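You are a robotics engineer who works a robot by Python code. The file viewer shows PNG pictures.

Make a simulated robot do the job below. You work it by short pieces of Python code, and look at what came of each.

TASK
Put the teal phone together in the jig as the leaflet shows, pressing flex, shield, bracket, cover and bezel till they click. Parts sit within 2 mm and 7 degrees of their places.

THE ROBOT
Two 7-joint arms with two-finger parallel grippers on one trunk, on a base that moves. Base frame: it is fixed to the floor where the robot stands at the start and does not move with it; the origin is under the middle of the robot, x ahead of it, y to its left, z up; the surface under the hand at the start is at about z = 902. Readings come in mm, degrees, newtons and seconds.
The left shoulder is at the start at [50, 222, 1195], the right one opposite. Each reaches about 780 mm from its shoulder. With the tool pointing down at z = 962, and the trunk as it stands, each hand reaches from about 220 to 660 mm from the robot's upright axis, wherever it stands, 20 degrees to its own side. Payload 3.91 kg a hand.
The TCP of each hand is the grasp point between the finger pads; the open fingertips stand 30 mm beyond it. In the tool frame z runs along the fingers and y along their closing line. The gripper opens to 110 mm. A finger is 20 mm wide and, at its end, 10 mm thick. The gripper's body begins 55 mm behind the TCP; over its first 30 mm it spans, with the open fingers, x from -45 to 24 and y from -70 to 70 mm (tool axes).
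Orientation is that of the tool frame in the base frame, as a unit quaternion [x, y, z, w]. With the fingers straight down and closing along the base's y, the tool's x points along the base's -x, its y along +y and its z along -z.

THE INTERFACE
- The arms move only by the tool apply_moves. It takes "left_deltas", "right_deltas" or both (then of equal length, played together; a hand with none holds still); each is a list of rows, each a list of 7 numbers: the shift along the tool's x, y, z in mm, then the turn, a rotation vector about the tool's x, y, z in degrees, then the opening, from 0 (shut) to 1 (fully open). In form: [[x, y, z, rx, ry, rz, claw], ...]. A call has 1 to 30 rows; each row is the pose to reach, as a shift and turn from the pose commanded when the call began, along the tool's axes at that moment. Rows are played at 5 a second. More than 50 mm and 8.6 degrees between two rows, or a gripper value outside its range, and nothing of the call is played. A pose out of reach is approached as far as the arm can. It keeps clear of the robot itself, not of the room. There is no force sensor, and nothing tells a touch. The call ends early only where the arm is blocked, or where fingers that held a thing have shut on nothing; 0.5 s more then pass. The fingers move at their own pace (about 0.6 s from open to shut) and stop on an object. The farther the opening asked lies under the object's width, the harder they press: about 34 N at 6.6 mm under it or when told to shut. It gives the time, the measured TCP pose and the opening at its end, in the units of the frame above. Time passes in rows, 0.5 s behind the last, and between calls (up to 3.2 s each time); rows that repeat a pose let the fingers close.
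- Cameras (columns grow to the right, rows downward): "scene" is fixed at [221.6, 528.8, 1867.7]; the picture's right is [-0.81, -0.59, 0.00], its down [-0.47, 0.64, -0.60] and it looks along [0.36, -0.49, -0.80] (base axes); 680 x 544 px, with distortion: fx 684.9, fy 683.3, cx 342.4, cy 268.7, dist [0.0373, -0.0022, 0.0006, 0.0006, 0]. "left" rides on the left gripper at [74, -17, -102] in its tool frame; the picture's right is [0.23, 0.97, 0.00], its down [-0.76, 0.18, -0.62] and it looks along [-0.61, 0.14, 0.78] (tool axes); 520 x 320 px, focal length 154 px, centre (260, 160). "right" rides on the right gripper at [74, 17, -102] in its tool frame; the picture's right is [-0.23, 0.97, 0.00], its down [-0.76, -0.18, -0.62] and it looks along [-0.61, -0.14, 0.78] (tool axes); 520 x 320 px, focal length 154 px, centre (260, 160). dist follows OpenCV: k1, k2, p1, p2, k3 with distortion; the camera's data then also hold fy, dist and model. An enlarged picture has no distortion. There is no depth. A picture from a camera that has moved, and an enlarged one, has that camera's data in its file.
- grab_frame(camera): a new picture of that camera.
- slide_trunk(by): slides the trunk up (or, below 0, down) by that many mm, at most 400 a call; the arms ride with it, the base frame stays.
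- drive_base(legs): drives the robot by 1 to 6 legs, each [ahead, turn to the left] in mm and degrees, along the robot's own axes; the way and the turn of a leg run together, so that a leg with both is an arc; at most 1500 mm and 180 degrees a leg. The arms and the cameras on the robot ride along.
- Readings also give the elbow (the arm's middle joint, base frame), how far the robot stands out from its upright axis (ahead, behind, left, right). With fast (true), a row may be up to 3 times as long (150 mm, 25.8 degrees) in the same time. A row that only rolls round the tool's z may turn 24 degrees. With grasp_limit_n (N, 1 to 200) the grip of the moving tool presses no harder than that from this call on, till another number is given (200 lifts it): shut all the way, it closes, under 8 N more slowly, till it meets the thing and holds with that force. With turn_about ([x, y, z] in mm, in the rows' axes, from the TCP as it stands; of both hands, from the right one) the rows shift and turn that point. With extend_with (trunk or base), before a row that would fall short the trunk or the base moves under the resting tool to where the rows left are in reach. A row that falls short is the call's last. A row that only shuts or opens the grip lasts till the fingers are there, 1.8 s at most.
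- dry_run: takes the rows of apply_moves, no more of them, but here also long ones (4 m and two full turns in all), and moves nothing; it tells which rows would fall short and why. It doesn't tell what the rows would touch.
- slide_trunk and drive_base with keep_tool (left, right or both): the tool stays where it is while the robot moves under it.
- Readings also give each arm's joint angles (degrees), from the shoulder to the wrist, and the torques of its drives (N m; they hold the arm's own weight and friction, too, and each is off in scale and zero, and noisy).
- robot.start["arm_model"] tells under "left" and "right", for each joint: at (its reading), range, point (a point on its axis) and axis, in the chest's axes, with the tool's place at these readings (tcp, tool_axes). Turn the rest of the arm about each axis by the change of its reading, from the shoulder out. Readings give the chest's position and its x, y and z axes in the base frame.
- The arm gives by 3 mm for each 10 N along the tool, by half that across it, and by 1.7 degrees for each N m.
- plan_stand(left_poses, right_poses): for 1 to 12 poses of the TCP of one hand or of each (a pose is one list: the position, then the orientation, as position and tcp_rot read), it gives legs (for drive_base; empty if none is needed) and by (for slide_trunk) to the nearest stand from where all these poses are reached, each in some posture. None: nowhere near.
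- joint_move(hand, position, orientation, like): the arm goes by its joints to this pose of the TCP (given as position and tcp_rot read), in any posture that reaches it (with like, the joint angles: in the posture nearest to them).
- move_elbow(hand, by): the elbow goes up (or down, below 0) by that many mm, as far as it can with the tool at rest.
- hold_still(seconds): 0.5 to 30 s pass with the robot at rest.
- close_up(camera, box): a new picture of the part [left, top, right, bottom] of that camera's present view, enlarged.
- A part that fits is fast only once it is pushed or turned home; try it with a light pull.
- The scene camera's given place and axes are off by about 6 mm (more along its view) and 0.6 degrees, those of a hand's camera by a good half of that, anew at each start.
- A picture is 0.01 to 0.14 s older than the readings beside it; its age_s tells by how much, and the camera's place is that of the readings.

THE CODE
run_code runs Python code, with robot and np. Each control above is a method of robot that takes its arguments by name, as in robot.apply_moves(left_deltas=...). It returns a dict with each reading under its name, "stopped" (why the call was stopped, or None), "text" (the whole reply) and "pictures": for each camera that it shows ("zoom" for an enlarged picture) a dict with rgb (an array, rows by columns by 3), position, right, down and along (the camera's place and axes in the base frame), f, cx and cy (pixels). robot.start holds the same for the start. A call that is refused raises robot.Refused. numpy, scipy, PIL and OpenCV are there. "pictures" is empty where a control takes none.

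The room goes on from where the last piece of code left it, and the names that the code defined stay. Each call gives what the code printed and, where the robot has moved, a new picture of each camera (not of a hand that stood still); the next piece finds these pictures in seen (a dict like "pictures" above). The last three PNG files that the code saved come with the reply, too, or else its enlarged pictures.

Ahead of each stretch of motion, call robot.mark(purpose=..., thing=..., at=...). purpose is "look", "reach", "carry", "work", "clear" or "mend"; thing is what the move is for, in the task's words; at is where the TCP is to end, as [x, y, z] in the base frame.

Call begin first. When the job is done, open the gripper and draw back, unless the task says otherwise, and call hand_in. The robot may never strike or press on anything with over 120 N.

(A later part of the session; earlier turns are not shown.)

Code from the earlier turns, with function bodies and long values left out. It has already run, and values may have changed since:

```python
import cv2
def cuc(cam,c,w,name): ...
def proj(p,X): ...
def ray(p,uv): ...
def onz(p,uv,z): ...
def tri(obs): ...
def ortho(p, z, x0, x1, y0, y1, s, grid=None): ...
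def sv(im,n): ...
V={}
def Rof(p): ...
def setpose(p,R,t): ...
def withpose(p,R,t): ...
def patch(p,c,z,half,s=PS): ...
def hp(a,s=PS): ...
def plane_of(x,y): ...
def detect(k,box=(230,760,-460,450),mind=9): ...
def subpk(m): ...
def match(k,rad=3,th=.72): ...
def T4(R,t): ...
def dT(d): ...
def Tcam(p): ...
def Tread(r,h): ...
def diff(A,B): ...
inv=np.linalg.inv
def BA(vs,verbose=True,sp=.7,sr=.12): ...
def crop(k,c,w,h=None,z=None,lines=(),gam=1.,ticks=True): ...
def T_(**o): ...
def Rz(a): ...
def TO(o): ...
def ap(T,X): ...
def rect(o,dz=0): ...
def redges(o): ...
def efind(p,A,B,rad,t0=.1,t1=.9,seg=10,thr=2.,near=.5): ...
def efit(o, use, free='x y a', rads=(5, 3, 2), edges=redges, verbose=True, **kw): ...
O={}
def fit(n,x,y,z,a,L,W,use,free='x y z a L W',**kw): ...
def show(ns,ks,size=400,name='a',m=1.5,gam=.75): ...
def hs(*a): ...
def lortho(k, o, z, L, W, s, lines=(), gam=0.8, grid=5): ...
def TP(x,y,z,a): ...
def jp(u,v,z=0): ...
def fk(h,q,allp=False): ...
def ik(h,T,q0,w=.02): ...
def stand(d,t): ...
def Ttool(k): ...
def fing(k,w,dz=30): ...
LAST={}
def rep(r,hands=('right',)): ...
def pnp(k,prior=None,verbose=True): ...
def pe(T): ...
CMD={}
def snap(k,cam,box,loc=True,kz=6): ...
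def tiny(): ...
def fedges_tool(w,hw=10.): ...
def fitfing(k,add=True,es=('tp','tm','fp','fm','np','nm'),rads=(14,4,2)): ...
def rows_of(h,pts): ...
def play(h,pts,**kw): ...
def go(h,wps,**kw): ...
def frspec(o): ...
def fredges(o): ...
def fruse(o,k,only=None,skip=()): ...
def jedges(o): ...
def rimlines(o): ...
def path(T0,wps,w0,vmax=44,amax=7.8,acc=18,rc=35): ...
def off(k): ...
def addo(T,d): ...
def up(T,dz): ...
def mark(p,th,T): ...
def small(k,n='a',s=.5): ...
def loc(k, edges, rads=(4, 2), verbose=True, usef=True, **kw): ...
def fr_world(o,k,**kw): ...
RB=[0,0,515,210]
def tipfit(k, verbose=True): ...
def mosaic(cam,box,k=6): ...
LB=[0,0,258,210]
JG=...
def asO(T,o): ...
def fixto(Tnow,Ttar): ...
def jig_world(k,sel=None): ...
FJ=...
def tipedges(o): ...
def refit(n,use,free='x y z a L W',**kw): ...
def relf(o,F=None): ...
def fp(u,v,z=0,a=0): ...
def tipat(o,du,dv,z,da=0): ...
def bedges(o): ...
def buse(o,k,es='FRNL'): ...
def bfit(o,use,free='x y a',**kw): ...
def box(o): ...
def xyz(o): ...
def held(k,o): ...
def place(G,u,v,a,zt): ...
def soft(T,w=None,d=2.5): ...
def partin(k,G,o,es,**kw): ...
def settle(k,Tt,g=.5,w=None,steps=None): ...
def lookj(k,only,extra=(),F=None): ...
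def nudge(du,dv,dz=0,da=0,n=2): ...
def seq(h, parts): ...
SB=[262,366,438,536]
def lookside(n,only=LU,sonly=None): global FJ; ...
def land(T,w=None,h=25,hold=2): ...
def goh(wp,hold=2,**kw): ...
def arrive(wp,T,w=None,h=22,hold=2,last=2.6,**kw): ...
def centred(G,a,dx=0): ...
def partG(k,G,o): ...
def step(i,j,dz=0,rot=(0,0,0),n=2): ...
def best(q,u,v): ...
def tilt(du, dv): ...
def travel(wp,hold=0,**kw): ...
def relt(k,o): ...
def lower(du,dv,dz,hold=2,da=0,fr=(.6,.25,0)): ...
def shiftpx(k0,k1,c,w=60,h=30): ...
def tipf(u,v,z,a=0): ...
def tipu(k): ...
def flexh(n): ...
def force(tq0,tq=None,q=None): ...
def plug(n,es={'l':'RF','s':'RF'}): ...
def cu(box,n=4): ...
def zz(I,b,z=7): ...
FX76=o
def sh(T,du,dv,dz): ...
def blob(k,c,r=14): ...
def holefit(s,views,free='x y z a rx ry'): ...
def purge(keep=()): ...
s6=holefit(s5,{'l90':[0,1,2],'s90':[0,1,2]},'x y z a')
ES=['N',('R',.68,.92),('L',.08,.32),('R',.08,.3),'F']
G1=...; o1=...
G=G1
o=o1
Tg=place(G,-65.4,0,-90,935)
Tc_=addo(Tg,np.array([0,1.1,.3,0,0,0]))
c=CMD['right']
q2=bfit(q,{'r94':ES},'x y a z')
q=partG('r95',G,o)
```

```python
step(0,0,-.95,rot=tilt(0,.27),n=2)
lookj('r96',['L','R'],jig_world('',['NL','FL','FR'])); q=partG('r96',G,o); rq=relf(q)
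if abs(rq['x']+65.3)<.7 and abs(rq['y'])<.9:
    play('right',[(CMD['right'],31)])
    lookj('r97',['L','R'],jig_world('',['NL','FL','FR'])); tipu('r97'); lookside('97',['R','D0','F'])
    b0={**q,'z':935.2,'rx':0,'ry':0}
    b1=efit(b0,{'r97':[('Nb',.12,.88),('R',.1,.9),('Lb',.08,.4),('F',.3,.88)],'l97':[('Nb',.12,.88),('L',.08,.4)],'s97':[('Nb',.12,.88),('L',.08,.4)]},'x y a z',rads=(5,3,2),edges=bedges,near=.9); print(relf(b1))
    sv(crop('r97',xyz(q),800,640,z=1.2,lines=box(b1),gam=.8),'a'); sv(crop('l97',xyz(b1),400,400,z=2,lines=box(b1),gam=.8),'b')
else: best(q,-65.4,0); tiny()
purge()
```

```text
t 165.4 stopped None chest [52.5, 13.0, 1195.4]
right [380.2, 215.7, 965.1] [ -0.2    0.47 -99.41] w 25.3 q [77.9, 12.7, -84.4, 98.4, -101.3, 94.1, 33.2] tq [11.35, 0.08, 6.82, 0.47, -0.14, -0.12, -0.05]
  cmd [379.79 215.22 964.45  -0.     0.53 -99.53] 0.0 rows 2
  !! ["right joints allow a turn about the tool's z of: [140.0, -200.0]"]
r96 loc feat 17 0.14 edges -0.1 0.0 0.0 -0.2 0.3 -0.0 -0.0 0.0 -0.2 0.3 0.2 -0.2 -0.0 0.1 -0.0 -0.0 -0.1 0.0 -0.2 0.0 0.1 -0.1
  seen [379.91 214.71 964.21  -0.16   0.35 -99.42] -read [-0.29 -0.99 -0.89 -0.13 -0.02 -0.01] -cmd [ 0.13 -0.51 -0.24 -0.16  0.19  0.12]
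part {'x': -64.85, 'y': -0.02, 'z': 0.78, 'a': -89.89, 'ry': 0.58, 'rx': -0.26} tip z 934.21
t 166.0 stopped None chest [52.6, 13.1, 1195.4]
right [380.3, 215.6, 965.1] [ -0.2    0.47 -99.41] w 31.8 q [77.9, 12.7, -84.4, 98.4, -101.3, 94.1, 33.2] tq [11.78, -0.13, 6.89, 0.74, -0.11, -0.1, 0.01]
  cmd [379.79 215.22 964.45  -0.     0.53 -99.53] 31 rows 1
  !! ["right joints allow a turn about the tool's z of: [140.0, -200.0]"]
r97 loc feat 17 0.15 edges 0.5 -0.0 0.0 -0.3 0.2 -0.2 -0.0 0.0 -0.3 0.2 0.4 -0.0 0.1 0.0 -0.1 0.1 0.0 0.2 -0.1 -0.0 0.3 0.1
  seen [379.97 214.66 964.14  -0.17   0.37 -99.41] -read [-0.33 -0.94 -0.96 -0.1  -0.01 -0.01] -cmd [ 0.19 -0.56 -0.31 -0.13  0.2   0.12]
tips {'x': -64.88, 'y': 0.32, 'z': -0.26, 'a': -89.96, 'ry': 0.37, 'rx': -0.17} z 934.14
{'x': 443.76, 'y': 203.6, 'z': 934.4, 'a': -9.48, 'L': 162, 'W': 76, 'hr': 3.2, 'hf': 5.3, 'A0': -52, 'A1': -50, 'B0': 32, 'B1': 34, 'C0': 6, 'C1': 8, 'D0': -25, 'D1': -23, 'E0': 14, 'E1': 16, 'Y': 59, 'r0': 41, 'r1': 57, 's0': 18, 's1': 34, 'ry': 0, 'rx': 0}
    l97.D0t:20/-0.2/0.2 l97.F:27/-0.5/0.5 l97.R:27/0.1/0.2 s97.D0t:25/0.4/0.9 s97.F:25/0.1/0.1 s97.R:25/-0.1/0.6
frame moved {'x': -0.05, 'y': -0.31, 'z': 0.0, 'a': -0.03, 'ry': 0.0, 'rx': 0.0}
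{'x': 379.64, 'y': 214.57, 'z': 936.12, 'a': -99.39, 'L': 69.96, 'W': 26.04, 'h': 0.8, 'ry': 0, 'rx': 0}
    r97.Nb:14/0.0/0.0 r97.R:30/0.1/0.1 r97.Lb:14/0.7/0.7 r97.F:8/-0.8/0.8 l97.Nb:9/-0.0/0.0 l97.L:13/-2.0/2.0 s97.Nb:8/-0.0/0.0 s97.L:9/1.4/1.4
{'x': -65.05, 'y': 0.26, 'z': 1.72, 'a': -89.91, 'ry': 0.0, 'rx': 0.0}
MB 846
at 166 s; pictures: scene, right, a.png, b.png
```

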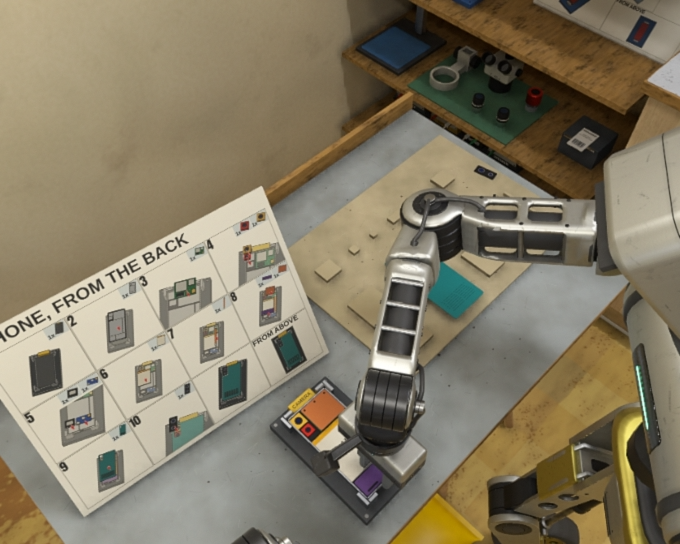

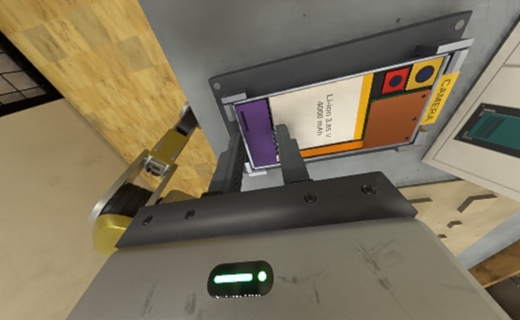

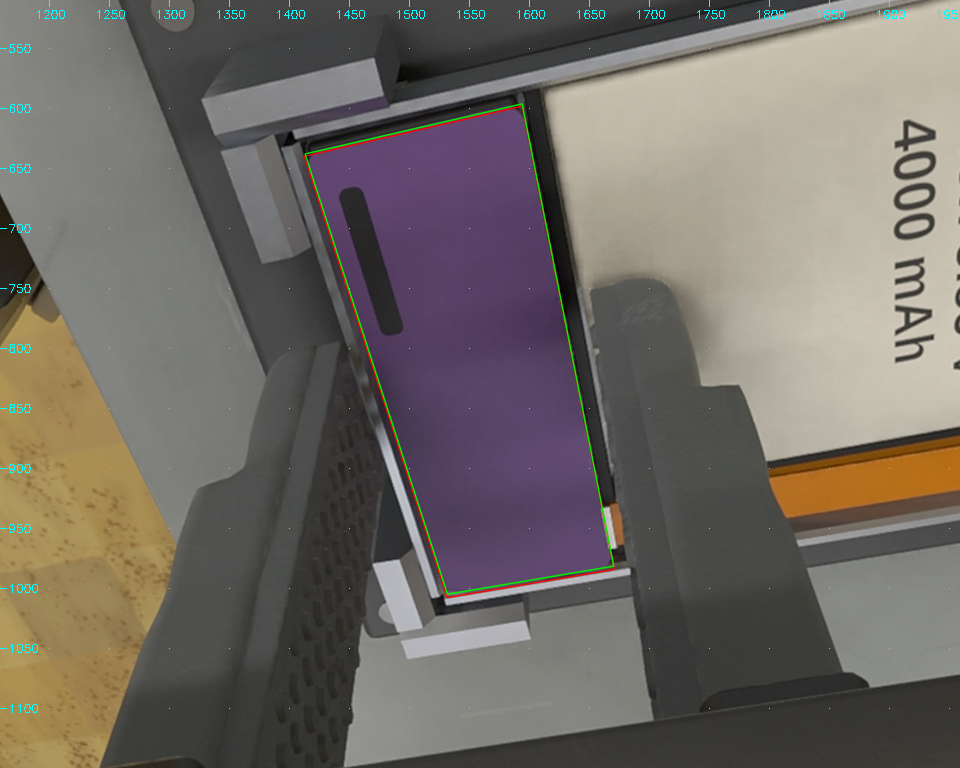

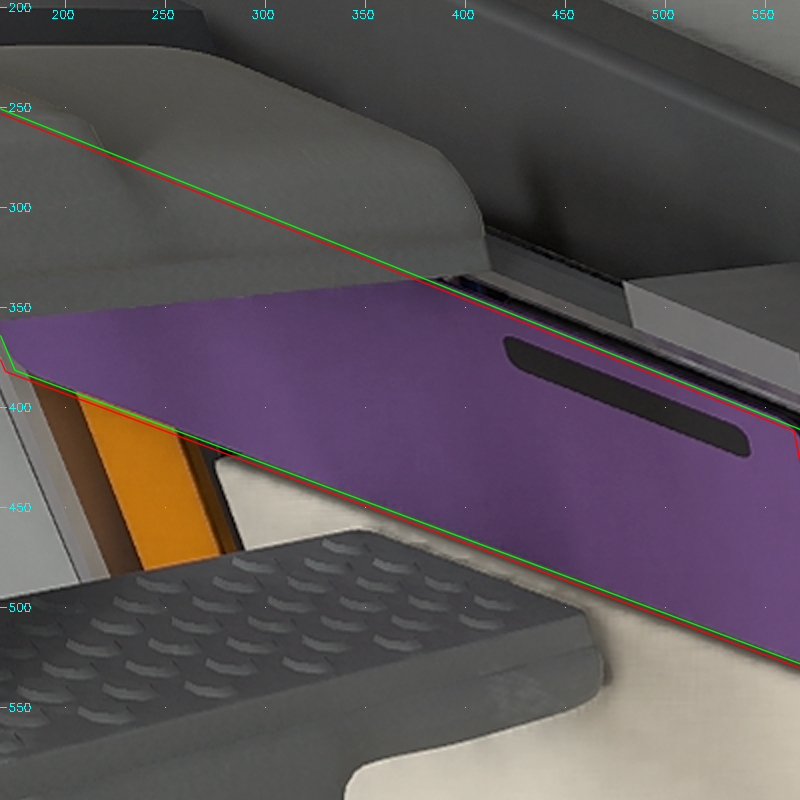

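```python
def slotc(k,z=935.):
    # centroid of the slot on the plane z -> pixel
    s=10; im=lortho(k,FJ,z,(-80,-68),(6,36),s,gam=1.,grid=1000).astype(float); g=cv2.GaussianBlur(im[...,2]-im[...,1],(0,0),1.5)
    bg=np.median(g[5:20,20:-20]); r0=35+np.argmin(g[35:85,100:200].mean(1)); lo=g[r0,100:200].mean()
    m=(g<(bg+lo)/2).astype(np.uint8); n,lab=cv2.connectedComponents(m); m=lab==lab[r0,150]; Y,X=np.nonzero(m)
    u,v=-68-(Y.mean()+.5)/s,36-(X.mean()+.5)/s
    return proj(V[k],ap(fp(u,v,z),[0,0,0])),round(m.sum()/s/s,1)
def slot(*ks):
    d={k:slotc(k) for k in ks}; X=T_(**{k:v[0] for k,v in d.items()}); print('slot',np.round(ap(inv(fp(0,0)),X),2),[v[1] for v in d.values()])
slot('r97','l97','s97')
c=addo(CMD['right'],np.r_[0,0,0,-tilt(0,.27)]); mark('reach','bracket',tipf(-65.5,0,935.2,-90))
play('right',[(up(c,2.5),31),(up(c,5),31),(sh(c,-.3,0,5.5),0),(sh(c,-.3,0,5),0)],grasp_limit_n=15)
lookj('r98',['L','R'],jig_world('',['NL','FL','FR'])); tipu('r98'); tq0=LAST['right_joint torques']; lookside('98',['R','D0','F']); slot('r98','l98','s98')
sv(crop('r98',xyz(q),800,640,z=1.2,gam=.8),'a'); purge()
```

```text
[373.81 235.58 935.3 ] [0.03 0.02 0.01]
slot [-74.25  20.02 935.3 ] [np.float64(59.1), np.float64(61.0), np.float64(60.2)]
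t 168.6 stopped None chest [52.6, 13.1, 1195.4]
right [379.1, 214.6, 969.4] [  0.25  -0.06 -99.24] w 0.0 q [78.5, 12.4, -84.2, 98.4, -100.8, 94.9, 33.5] tq [11.7, -0.13, 6.83, 0.5, -0.2, -0.11, -0.01]
  cmd [379.49 215.27 969.45  -0.    -0.   -99.53] 0 rows 4
  !! ["right joints allow a turn about the tool's z of: [140.0, -200.0]"]
r98 loc feat 22 0.29 edges -0.2 -0.0 0.0 -0.1 0.4 0.3 -0.1 -0.0 -0.0 0.5 0.1 -0.4 -0.4 0.1 -0.0 -0.1 -0.3 -0.1 -0.2 0.1 -0.4 -0.2
  seen [379.18 214.85 969.23   0.06  -0.   -99.4 ] -read [ 0.08  0.25 -0.17  0.09  0.18 -0.15] -cmd [-0.31 -0.43 -0.22 -0.01 -0.06  0.14]
tips {'x': -65.52, 'y': 0.45, 'z': 4.83, 'a': -89.91, 'ry': -0.0, 'rx': 0.06} z 939.23
{'x': 443.77, 'y': 203.69, 'z': 934.4, 'a': -9.61, 'L': 162, 'W': 76, 'hr': 3.2, 'hf': 5.3, 'A0': -52, 'A1': -50, 'B0': 32, 'B1': 34, 'C0': 6, 'C1': 8, 'D0': -25, 'D1': -23, 'E0': 14, 'E1': 16, 'Y': 59, 'r0': 41, 'r1': 57, 's0': 18, 's1': 34, 'ry': 0, 'rx': 0}
    l98.D0t:25/-1.8/1.8 l98.F:27/-0.5/0.5 l98.R:28/0.3/0.3 s98.D0t:27/0.5/1.0 s98.F:25/0.1/0.1 s98.R:21/-0.3/0.4
frame moved {'x': -0.0, 'y': 0.09, 'z': 0.0, 'a': -0.13, 'ry': 0.0, 'rx': 0.0}
[373.82 235.58 935.33] [0.03 0.03 0.02]
slot [-74.3   19.76 935.33] [np.float64(60.1), np.float64(59.9), np.float64(59.5)]
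MB 867
at 169 s; pictures: scene, right, a.png
```

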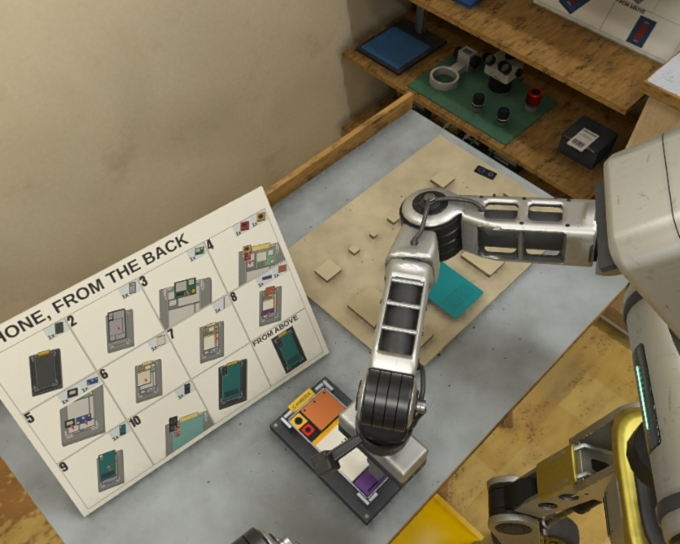

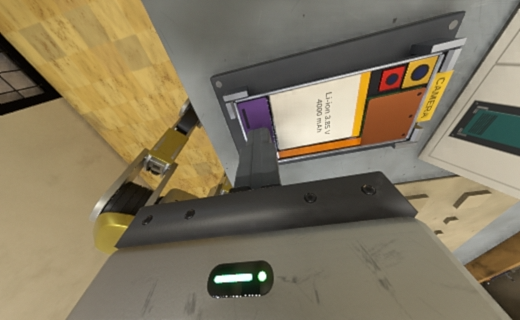

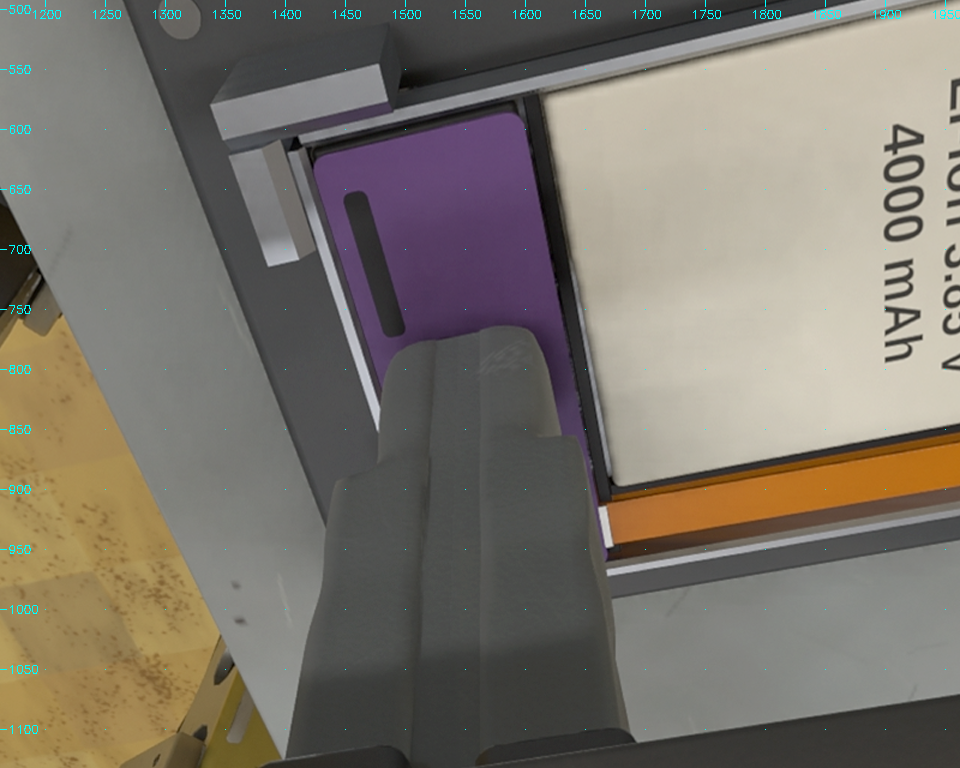

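```python
c=CMD['right']; C98=c; mark('work','bracket',tipf(-65.5,0,934,-90))
play('right',[(up(c,-d),0) for d in (2,4.2,7,10,13,15.5,17)])
force(tq0)
lookj('r99',['L','R'],jig_world('',['NL','FL','FR'])); tipu('r99'); lookside('99',['R','D0','F']); slot('r99','l99','s99')
sv(crop('r99',xyz(q),800,640,z=1.2,gam=.8),'a'); purge()
```

```text
t 170.4 stopped None chest [50.6, 12.1, 1195.2]
right [379.8, 214.7, 963.4] [  0.46   0.36 -99.4 ] w 0.0 q [78.0, 12.6, -84.7, 98.5, -101.7, 94.2, 33.4] tq [4.67, 0.05, -1.26, 0.19, 0.01, -0.82, 0.05]
  cmd [379.49 215.27 952.45  -0.    -0.   -99.53] 0 rows 7
  !! ["right joints allow a turn about the tool's z of: [140.0, -200.0]"]
force on part (N, base axes) [ -1.8   0.2 -22.8]
r99 loc feat 16 0.16 edges -1.4 -0.0 -0.0 -0.2 0.4 0.1 -0.1 -0.0 -0.0 0.4 0.1 -0.3 -0.2 0.1 0.1 -0.0 -0.1 -0.0 -0.2 0.0 -0.0 -0.1
  seen [379.61 213.92 963.64   0.41   0.32 -99.41] -read [-0.19 -0.78  0.24 -0.04  0.06 -0.01] -cmd [ 0.12 -1.35 11.19  0.25 -0.45  0.12]
tips {'x': -64.75, 'y': -0.47, 'z': -0.76, 'a': -89.8, 'ry': 0.32, 'rx': 0.41} z 933.64
{'x': 443.8, 'y': 204.04, 'z': 934.4, 'a': -9.71, 'L': 162, 'W': 76, 'hr': 3.2, 'hf': 5.3, 'A0': -52, 'A1': -50, 'B0': 32, 'B1': 34, 'C0': 6, 'C1': 8, 'D0': -25, 'D1': -23, 'E0': 14, 'E1': 16, 'Y': 59, 'r0': 41, 'r1': 57, 's0': 18, 's1': 34, 'ry': 0, 'rx': 0}
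    l99.D0t:24/-1.9/1.9 l99.F:27/-0.4/0.4 l99.R:27/0.1/1.1 s99.D0t:27/-0.2/0.9 s99.F:25/0.2/0.2 s99.R:29/0.1/0.7
frame moved {'x': -0.03, 'y': 0.35, 'z': 0.0, 'a': -0.09, 'ry': 0.0, 'rx': 0.0}
[373.69 235.76 933.91] [0.01 0.02 0.02]
slot [-74.45  19.44 933.91] [np.float64(58.2), np.float64(58.8), np.float64(58.6)]
MB 888
at 170 s; pictures: scene, right, a.png
```

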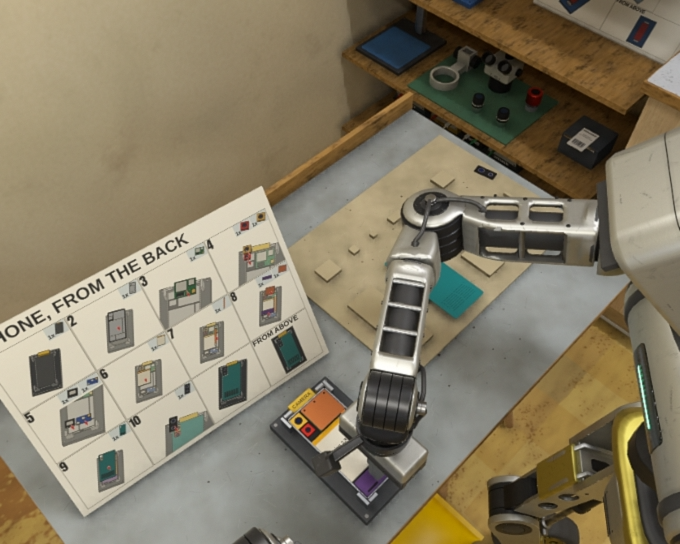

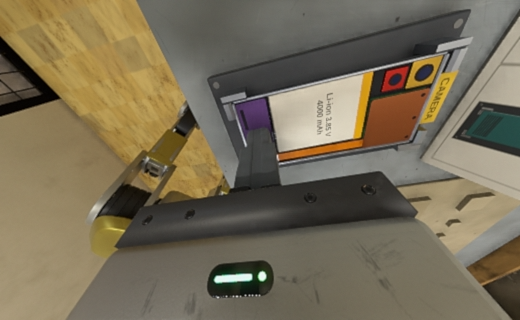

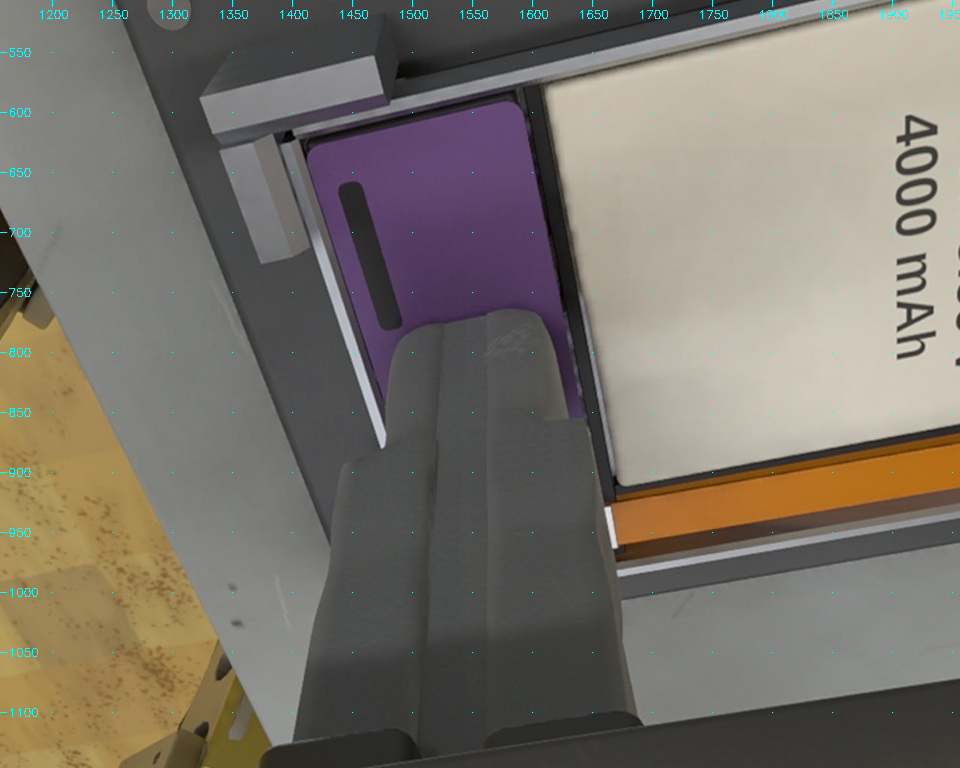

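```python
o=O['cover']; Tg=tipat(o,-1,0,914.9); Tc_=addo(Tg,np.array([.2,1.1,.2,0,-.1,0])); w=88
mark('reach','cover',Tg); c=CMD['right']
pts=[(up(c,d),0) for d in (6,10.5,14)]+path(up(c,14),[(up(c,30),0),(TP(410,130,995,-78),30),(TP(475,-70,988,-22),w),(up(Tc_,32),w),(up(Tc_,14),w,16),(up(Tc_,8),w,7)],0); pts+=[pts[-1]]
t=robot.dry_run(right_deltas=rows_of('right',pts))['text']; print(t[:100]); assert t.startswith('every row')
play('right',pts)
snap('r100','right',RB)
o=bfit(O['cover'],{'r100':['N',('R',.6,.92),('L',.08,.4),('R',.15,.35)]},'x y a'); relt('r100',o)
sv(crop('r100',(1560,640),1400,1100,z=.7,lines=box(o),gam=.8),'a')
lookside('100',['A1','D0','R','F']); slot('l100','s100')
s6=holefit(s6,{'l100':[0,1,2],'s100':[0,1,2]},'x y z a')
f=efit(FX76,{'l100':[('R',.2,.85)],'s100':[('R',.2,.85)]},'y z a',rads=(5,3,2),near=.9); print('flex',relf(f))
sv(hs(lortho('s100',FJ,933.6,(-86,86),(-44,44),6),lortho('l100',FJ,933.6,(-86,86),(-44,44),6)),'b'); purge()
```

```text
every row is in reach
t 174.7 stopped None chest [51.5, 13.7, 1195.2]
right [493.2, -128.9, 953.1] [ 0.34  0.03 -9.29] w 86.5 q [70.4, 85.3, -81.2, 127.5, -97.8, 82.3, -99.0] tq [5.62, 1.96, 5.9, 0.49, -0.17, -0.07, 0.06]
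  cmd [ 493.06 -128.91  953.1     0.02   -0.1    -9.26] 88.0 rows 21
  !! ["right joints allow a turn about the tool's z of: [270.0, -70.0]"]
r100 pnp n 34 med 0.29 inl 25
  seen [ 493.15 -129.16  952.81    0.23    0.06   -9.25] -read [-0.05 -0.26 -0.29 -0.11  0.05  0.04] -cmd [ 0.08 -0.25 -0.29  0.24  0.12  0.02]
{'x': 493.82, 'y': -130.15, 'z': np.float64(916.87), 'a': -9.32, 'L': 162, 'W': 76, 'h': 1}
    r100.N:40/0.0/0.1 r100.R:38/-0.8/0.8 r100.L:40/-0.1/0.1 r100.R:12/-0.1/0.1
tip rel part (z over mat) {'x': -0.86, 'y': 0.99, 'z': 14.94, 'a': 0.07, 'ry': 0.06, 'rx': 0.23}
{'x': 443.76, 'y': 203.77, 'z': 934.4, 'a': -9.44, 'L': 162, 'W': 76, 'hr': 3.2, 'hf': 5.3, 'A0': -52, 'A1': -50, 'B0': 32, 'B1': 34, 'C0': 6, 'C1': 8, 'D0': -25, 'D1': -23, 'E0': 14, 'E1': 16, 'Y': 59, 'r0': 41, 'r1': 57, 's0': 18, 's1': 34, 'ry': 0, 'rx': 0}
    l100.A1t:29/-1.9/1.9 l100.D0t:31/0.1/0.2 l100.F:27/-0.5/0.5 l100.R:40/0.7/0.7 s100.A1t:20/0.1/0.1 s100.D0t:29/-0.2/0.2 s100.F:25/0.1/0.1 s100.R:40/-0.0/0.1
frame moved {'x': 0.0, 'y': -0.28, 'z': 0.0, 'a': 0.27, 'ry': 0.0, 'rx': 0.0}
[373.65 235.72 934.14] [0.01 0.01]
slot [-74.4   20.02 934.14] [np.float64(60.6), np.float64(59.5)]
{'x': 56.43, 'y': -11.21, 'z': -0.27, 'a': 0.52, 'ry': 0.0, 'rx': 0.0} [ 0.1  0.  -0.1  0.   0.1  0.   0.   0.   0.1 -0.1 -0.   0. ]
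{'L': 108, 'W': 7.89, 'h': 0.6, 'x': np.float64(431.92), 'y': 174.01, 'z': 930.99, 'a': -10.04, 'ry': 0.05, 'rx': np.float64(0.0)}
    l100.R:31/-0.0/0.1 s100.R:28/-0.0/0.7
flex {'x': -6.79, 'y': -31.3, 'z': -3.41, 'a': -0.6, 'ry': 0.05, 'rx': 0.0}
MB 909
at 175 s; pictures: scene, right, a.png, b.png
```

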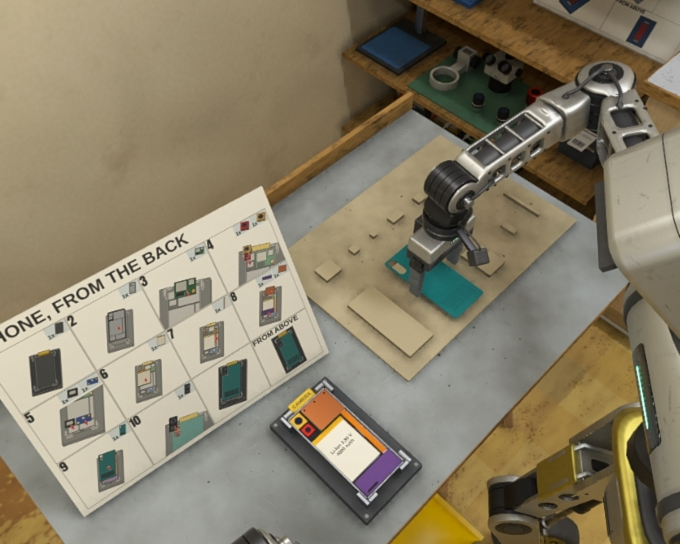

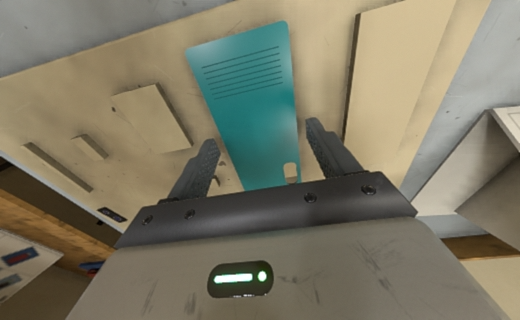

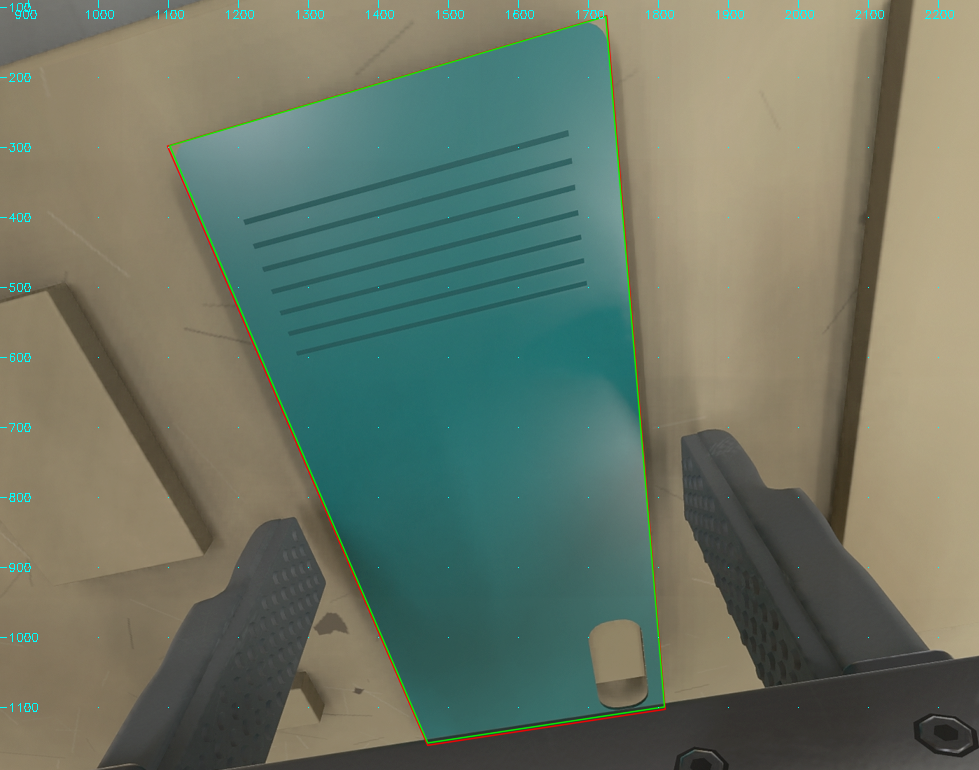

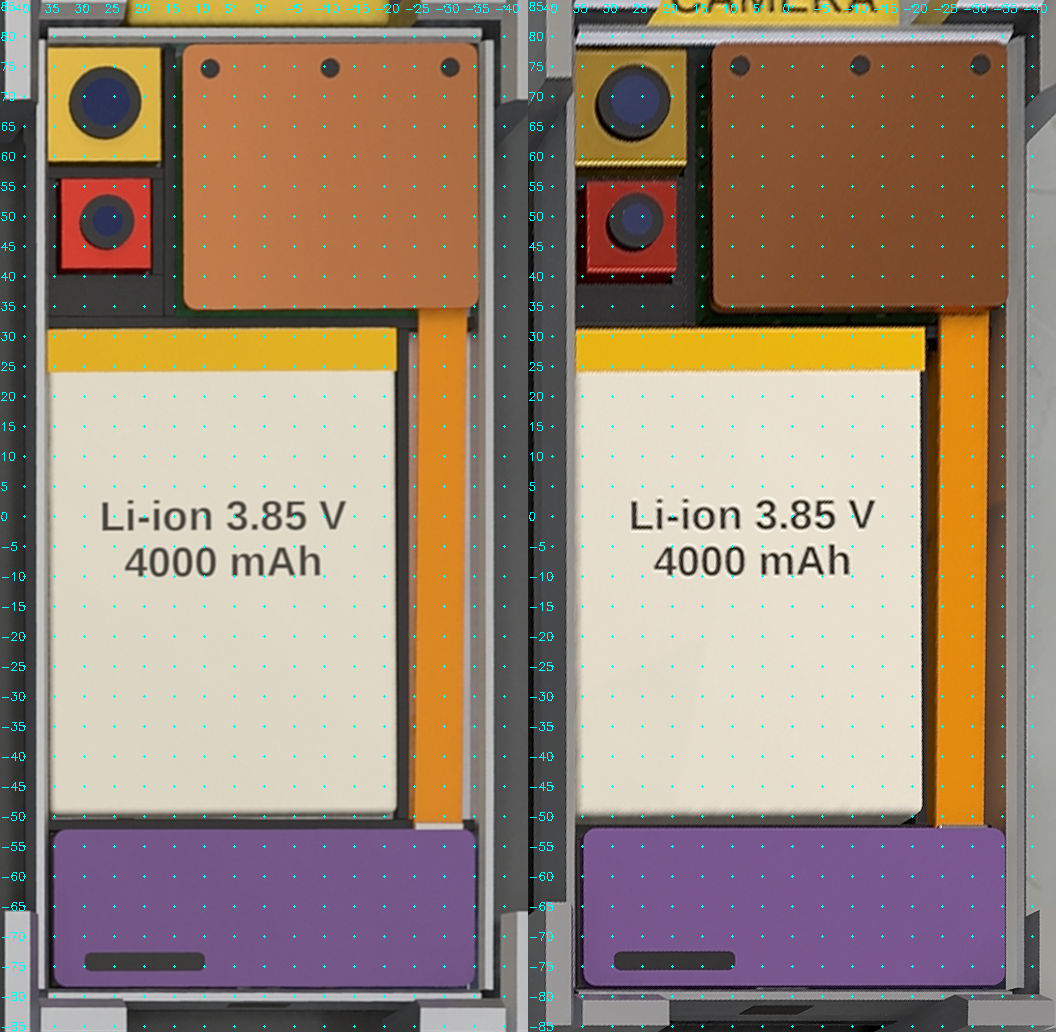

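```python
f0=asO(fp(-7,-30,932.2,-.4),dict(L=108,W=7.9,h=.6))
f=efit(f0,{'l100':[('R',.2,.85)],'s100':[('R',.2,.85)]},'y z a',rads=(2,1.5,1.5),near=.9); print('flex',relf(f))
f=efit(f0,{'l90':[('R',.2,.85)],'s90':[('R',.2,.85)]},'y z a',rads=(2,1.5,1.5),near=.9); print('flex',relf(f))
for nm,c,L,W,z in (('ycam',(69,26),19,19,933.1),('rcam',(49,26),15,15,933.1),('batt',(-9,6.5),81,58,933.3)):
    b=efit(asO(fp(*c,z),dict(L=L,W=W,h=4)),{'s100':'FR','l100':'FR'},'x y z a',rads=(3,2,1.5),near=.9,verbose=False); print(nm,relf(b))
sv(hs(*[lortho(k,FJ,932.2,(-56,38),(-40,-20),10) for k in ('s90','s100','l90','l100','r99')]),'a')
```

```text
{'L': 108, 'W': 7.9, 'h': 0.6, 'x': np.float64(431.93), 'y': 175.37, 'z': 932.21, 'a': -10.0, 'ry': np.float64(0.0), 'rx': np.float64(0.0)}
    l100.R:31/0.0/0.0 s100.R:28/0.0/0.1
flex {'x': -7.01, 'y': -29.95, 'z': -2.19, 'a': -0.56, 'ry': 0.0, 'rx': 0.0}
{'L': 108, 'W': 7.9, 'h': 0.6, 'x': np.float64(431.93), 'y': 175.49, 'z': 932.22, 'a': -9.81, 'ry': np.float64(0.0), 'rx': np.float64(0.0)}
    l90.R:31/0.0/0.0 s90.R:28/-0.0/0.0
flex {'x': -7.03, 'y': -29.84, 'z': -2.18, 'a': -0.37, 'ry': 0.0, 'rx': 0.0}
ycam {'x': 68.27, 'y': 26.92, 'z': -0.12, 'a': 0.13, 'ry': 0.0, 'rx': 0.0}
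rcam {'x': 48.84, 'y': 26.31, 'z': -1.31, 'a': 0.24, 'ry': 0.0, 'rx': 0.0}
batt {'x': -9.03, 'y': 6.92, 'z': -1.34, 'a': 0.29, 'ry': 0.0, 'rx': 0.0}
at 175 s; pictures: a.png
```

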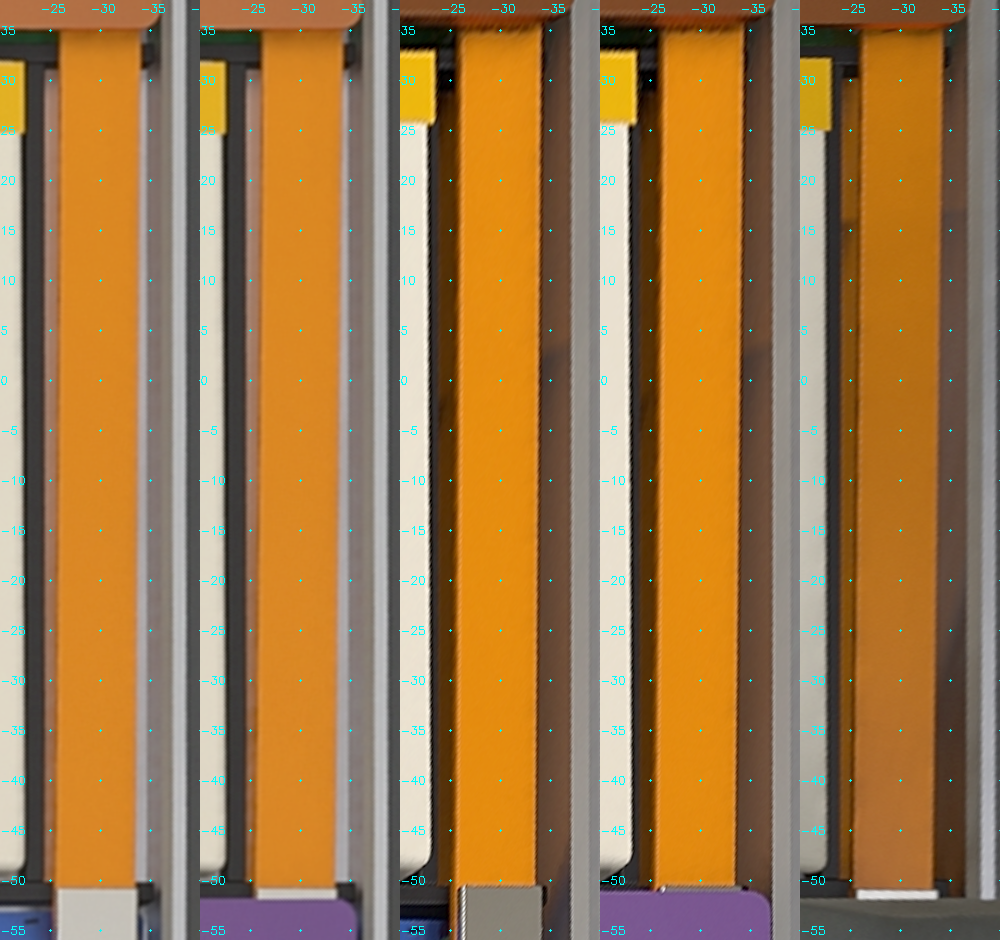

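```python
def lensc(k,u,v,z,R=7.5):
    s=10; im=lortho(k,FJ,z,(u-R,u+R),(v-R,v+R),s,gam=1.,grid=1000).astype(float); g=cv2.GaussianBlur(im[...,2]-im[...,0],(0,0),2)
    c=int(R*s); hi=g[c-8:c+8,c-8:c+8].mean(); m=(g>hi*.55).astype(np.uint8); n,lab=cv2.connectedComponents(m); m=lab==lab[c,c]; Y,X=np.nonzero(m)
    return proj(V[k],ap(fp(u+R-(Y.mean()+.5)/s,v+R-(X.mean()+.5)/s,z),[0,0,0]))
for n in ('79','100'):
    for u in (69,49):
        X=T_(**{k+n:lensc(k+n,u,26,933.6) for k in 'ls'}); print(n,np.round(ap(inv(fp(0,0)),X),2))
sv(hs(*[lortho(k,FJ,933.1,(36,84),(12,40),14) for k in ('s79','s100','l79','l100')]),'a')
```

```text
[516.1  218.51 933.98] [0. 0.]
79 [ 68.95  26.4  933.98]
[496.43 221.45 934.  ] [0.01 0.01]
79 [ 49.06  26.07 934.  ]
[516.05 218.55 933.97] [0.01 0.01]
100 [ 68.89  26.44 933.97]
[496.36 221.52 934.02] [0. 0.]
100 [ 48.98  26.14 934.02]
at 175 s; pictures: a.png
```

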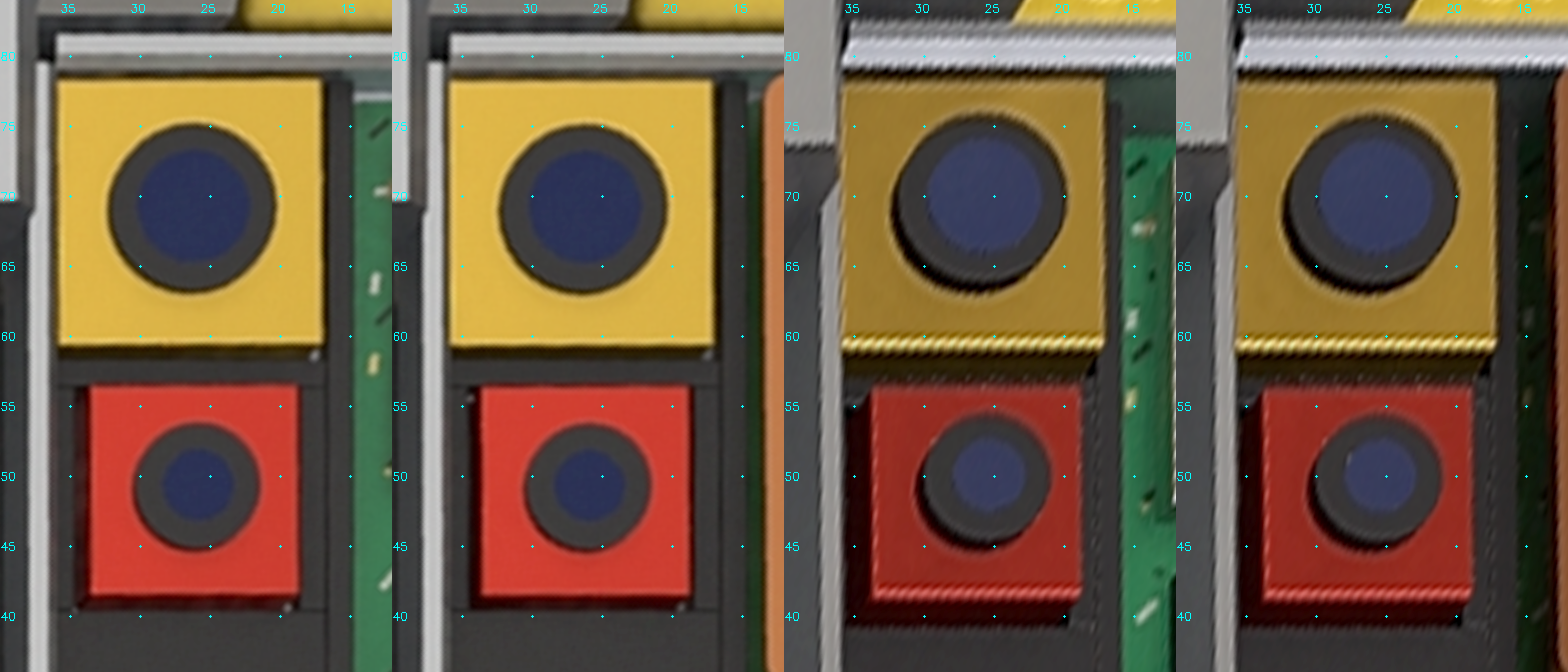

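```python
O['cover']=o
lower(0,-.8,-8.0)
snap('r101','right',RB)
EC=['N',('R',.6,.92),('L',.08,.4),('R',.1,.3)]
o=bfit(O['cover'],{'r101':EC},'x y a'); rq=relt('r101',o)
if 6.2<rq['z']<7.7 and abs(rq['y'])<1.5:
    play('right',[(CMD['right'],0)],grasp_limit_n=8)
    snap('r102','right',RB)
    o=bfit(o,{'r102':EC},'x y a'); relt('r102',o); G=held('r102',o)
    sv(crop('r102',(1560,640),1400,1100,z=.7,lines=box(o),gam=.8),'a')
else: tiny()
purge()
```

```text
t 175.8 stopped None chest [51.5, 13.7, 1195.2]
right [493.0, -129.7, 944.3] [ 0.34  0.03 -9.29] w 86.5 q [69.2, 85.3, -82.0, 127.2, -99.0, 80.8, -99.1] tq [5.91, 2.03, 6.07, 0.52, -0.03, 0.0, 0.01]
  cmd [ 492.93 -129.7   945.1     0.02   -0.1    -9.26] 88.0 rows 5
  !! ["right joints allow a turn about the tool's z of: [270.0, -70.0]"]
r101 pnp n 30 med 0.28 inl 26
  seen [ 492.93 -130.84  943.97    0.2     0.04   -9.27] -read [-0.07 -1.14 -0.33 -0.14  0.04  0.02] -cmd [ 0.   -1.14 -1.13  0.2   0.11 -0.01]
{'x': 493.82, 'y': -130.17, 'z': np.float64(916.87), 'a': -9.31, 'L': 162, 'W': 76, 'h': 1}
    r101.N:40/0.0/0.1 r101.R:40/-0.9/0.9 r101.L:40/-0.2/0.2 r101.R:12/-0.1/0.1
tip rel part (z over mat) {'x': -0.79, 'y': -0.7, 'z': 6.1, 'a': 0.04, 'ry': 0.04, 'rx': 0.2}
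MB 920
at 176 s; pictures: scene, right, z.png
```

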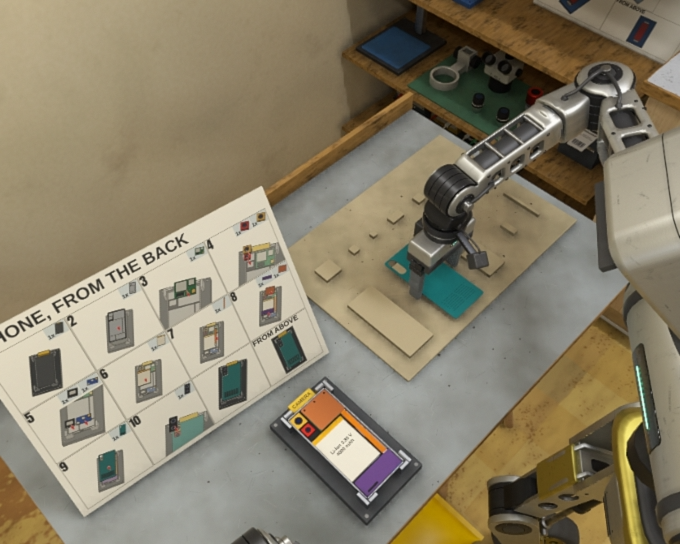

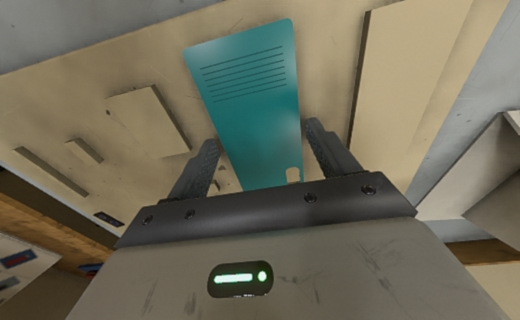

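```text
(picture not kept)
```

```python
play('right',[(CMD['right'],0)],grasp_limit_n=9)
snap('r102','right',RB)
o=bfit(o,{'r102':EC},'x y a'); relt('r102',o); G=held('r102',o)
if abs(LAST['right_gripper_width']-75.3)<1.2:
    Tg=place(G,0,0,0,935); mark('carry','cover',Tg); c=CMD['right']
    play('right',[(up(c,d),0) for d in (1.5,3.5,6)])
    snap('r103','right',RB)
    o1=bfit(asO(Ttool('r103')@G,o),{'r103':EC},'x y a z ry'); G1=held('r103',o1)
    shiftpx('r102','r103',(1260,500),70,120); shiftpx('r102','r103',(1750,1040),50,50)
    sv(crop('r103',(1560,640),1400,1100,z=.7,lines=box(o1),gam=.8),'a')
else: sv(crop('r102',(1560,640),1400,1100,z=.7,lines=box(o),gam=.8),'a')
purge()
```

```text
t 177.0 stopped None chest [51.5, 13.7, 1195.2]
right [493.1, -129.5, 944.4] [ 0.34  0.03 -9.29] w 75.5 q [69.3, 85.3, -82.0, 127.2, -99.0, 80.8, -99.1] tq [5.81, 2.38, 5.96, 0.5, -0.07, -0.06, 0.0]
  cmd [ 492.93 -129.7   945.1     0.02   -0.1    -9.26] 0 rows 1
  !! ["right joints allow a turn about the tool's z of: [270.0, -70.0]"]
r102 pnp n 28 med 0.27 inl 25
  seen [ 492.95 -130.7   944.09    0.23    0.04   -9.26] -read [-0.15 -1.2  -0.31 -0.1   0.03  0.03] -cmd [ 0.02 -1.   -1.01  0.24  0.1   0.  ]
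{'x': 493.75, 'y': -130.63, 'z': np.float64(916.87), 'a': -9.28, 'L': 162, 'W': 76, 'h': 1}
    r102.N:40/-0.0/0.1 r102.R:40/-1.3/1.3 r102.L:40/-0.1/0.1 r102.R:12/-0.3/0.3
tip rel part (z over mat) {'x': -0.8, 'y': -0.07, 'z': 6.22, 'a': 0.02, 'ry': 0.04, 'rx': 0.23}
in tip frame {'x': 0.8, 'y': 0.08, 'z': 2.78, 'a': -0.02, 'ry': -0.04, 'rx': -0.23}
t 177.8 stopped None chest [51.5, 13.7, 1195.2]
right [493.1, -130.6, 950.7] [ 0.23  0.02 -9.29] w 75.4 q [69.8, 85.7, -81.3, 127.4, -98.1, 81.7, -99.4] tq [6.28, 2.49, 6.37, 0.46, 0.03, 0.05, -0.04]
  cmd [ 492.93 -129.7   951.1     0.02   -0.1    -9.26] 0 rows 3
  !! ["right joints allow a turn about the tool's z of: [270.0, -70.0]"]
r103 pnp n 26 med 0.28 inl 23
  seen [ 493.25 -131.64  950.13    0.23    0.04   -9.24] -read [ 0.15 -1.04 -0.57  0.    0.02  0.05] -cmd [ 0.32 -1.94 -0.97  0.23  0.1   0.02]
{'x': 494.07, 'y': -131.59, 'z': 923.18, 'a': -9.23, 'L': 162, 'W': 76, 'h': 1, 'ry': 0.12, 'rx': np.float64(-0.01)}
    r103.N:40/-0.0/0.1 r103.R:40/0.0/0.1 r103.L:40/0.0/0.1 r103.R:12/-0.0/0.0
in tip frame {'x': 0.82, 'y': 0.07, 'z': 3.05, 'a': 0.02, 'ry': 0.08, 'rx': -0.23}
shift (row,col) None
shift (row,col) None
MB 944
at 178 s; pictures: scene, right, a.png
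```

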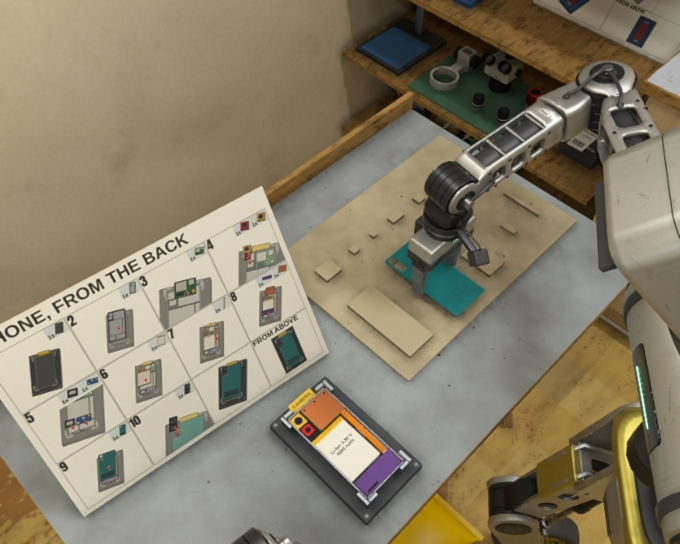

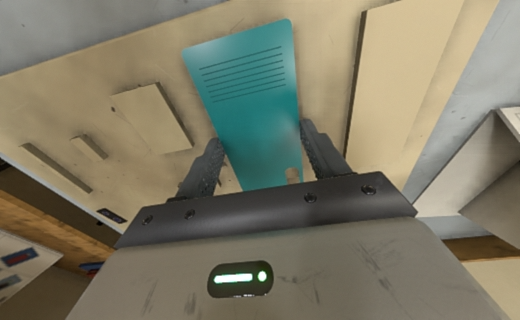

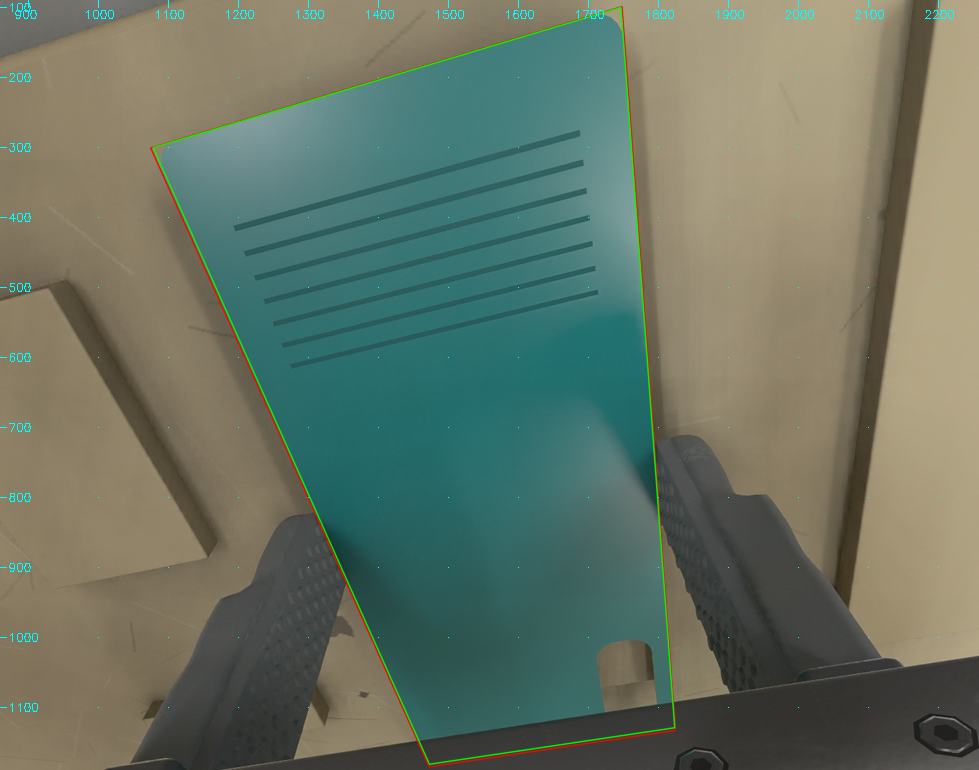

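```python
G=G1; o=o1; print('jig rel frame',relf({**JG,'z':934.4}))
Tg=place(G,.2,-.15,0,935); Tc_=addo(Tg,np.array([0,1.1,.2,0,-.03,0])); mark('carry','cover',Tg); c=CMD['right']; print(pe(Tc_))
travel([(addo(c,np.array([-4,6,28,0,0,0])),None),(TP(452,-25,992,-9.3),None),(TP(440,130,995,-9.4),None),(up(Tc_,20),None),(up(Tc_,11),None,14),(up(Tc_,5.5),None,6)],hold=1)
lookj('r104',['none'],jig_world('',['NL','NR'])); q=partG('r104',G,o)
lookside('104',['R']) if False else None
sv(crop('r104',(1560,640),1400,1100,z=.7,lines=box(q),gam=.8),'a')
def sideviews(n):
    snap('l'+n,'left',LB,loc=False); setpose(V['l'+n],Rof(V['l100']),V['l100']['position'])
    snap('s'+n,'scene',SB); setpose(V['s'+n],Rof(V['s100']),V['s100']['position'])
sideviews('104')
q2=efit(q,{'r104':[('N',.15,.85),('R',.6,.92),('L',.08,.4)],'l104':[('F',.15,.85),('R',.1,.35),('R',.65,.9),('Nb',.15,.85)],'s104':[('Nb',.15,.85),('Lb',.1,.35),('R',.7,.9)]},'x y z a ry',rads=(4,3,2),edges=bedges,near=.9); print(relf(q2))
sv(crop('l104',xyz(q),1000,1000,z=.8,lines=box(q2),gam=.8),'b'); purge()
```

```text
jig rel frame {'x': 0.57, 'y': -0.34, 'z': 0.0, 'a': -0.04, 'ry': 0.0, 'rx': 0.0}
[443.1  204.76 965.2    0.    -0.03  -9.46]
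t 180.8 stopped None chest [51.9, 14.8, 1195.0]
right [443.7, 205.1, 971.5] [-0.01  0.11 -9.29] w 75.4 q [80.7, 17.5, -84.9, 91.9, -98.8, 92.5, -67.8] tq [12.42, -0.3, 6.88, 0.4, -0.19, -0.15, 0.03]
  cmd [443.1  204.76 970.7    0.    -0.03  -9.46] 0.0 rows 14
  !! ["right joints allow a turn about the tool's z of: [240.0, -100.0]"]
r104 loc feat 50 0.1 edges 0.0 0.1 -0.0 -0.1 -0.2 -0.0 -0.0 -0.1 -0.0 -0.1 -0.1 0.0 0.1 0.0
  seen [443.6  205.11 970.27  -0.02  -0.06  -9.34] -read [-0.1   0.01 -1.23 -0.04 -0.17 -0.05] -cmd [ 0.5   0.36 -0.43 -0.03 -0.03  0.11]
part {'x': 0.49, 'y': 1.36, 'z': 8.93, 'a': 0.11, 'ry': 0.02, 'rx': -0.25} tip z 940.27
{'x': 444.41, 'y': 205.01, 'z': 943.42, 'a': -9.34, 'L': 162, 'W': 76, 'h': 1, 'ry': 0.01, 'rx': np.float64(-0.25)}
    r104.N:40/0.0/0.2 r104.R:40/-0.1/0.1 r104.L:40/-0.1/0.1 l104.F:14/0.2/0.2 l104.R:14/-0.0/0.0 l104.R:23/0.0/0.0 l104.Nb:39/-1.0/1.0 s104.Nb:22/0.2/0.3 s104.Lb:17/0.0/0.0 s104.R:7/-0.8/1.1
{'x': 0.45, 'y': 1.33, 'z': 9.02, 'a': 0.1, 'ry': 0.01, 'rx': -0.25}
MB 965
at 181 s; pictures: scene, right, a.png, b.png
```

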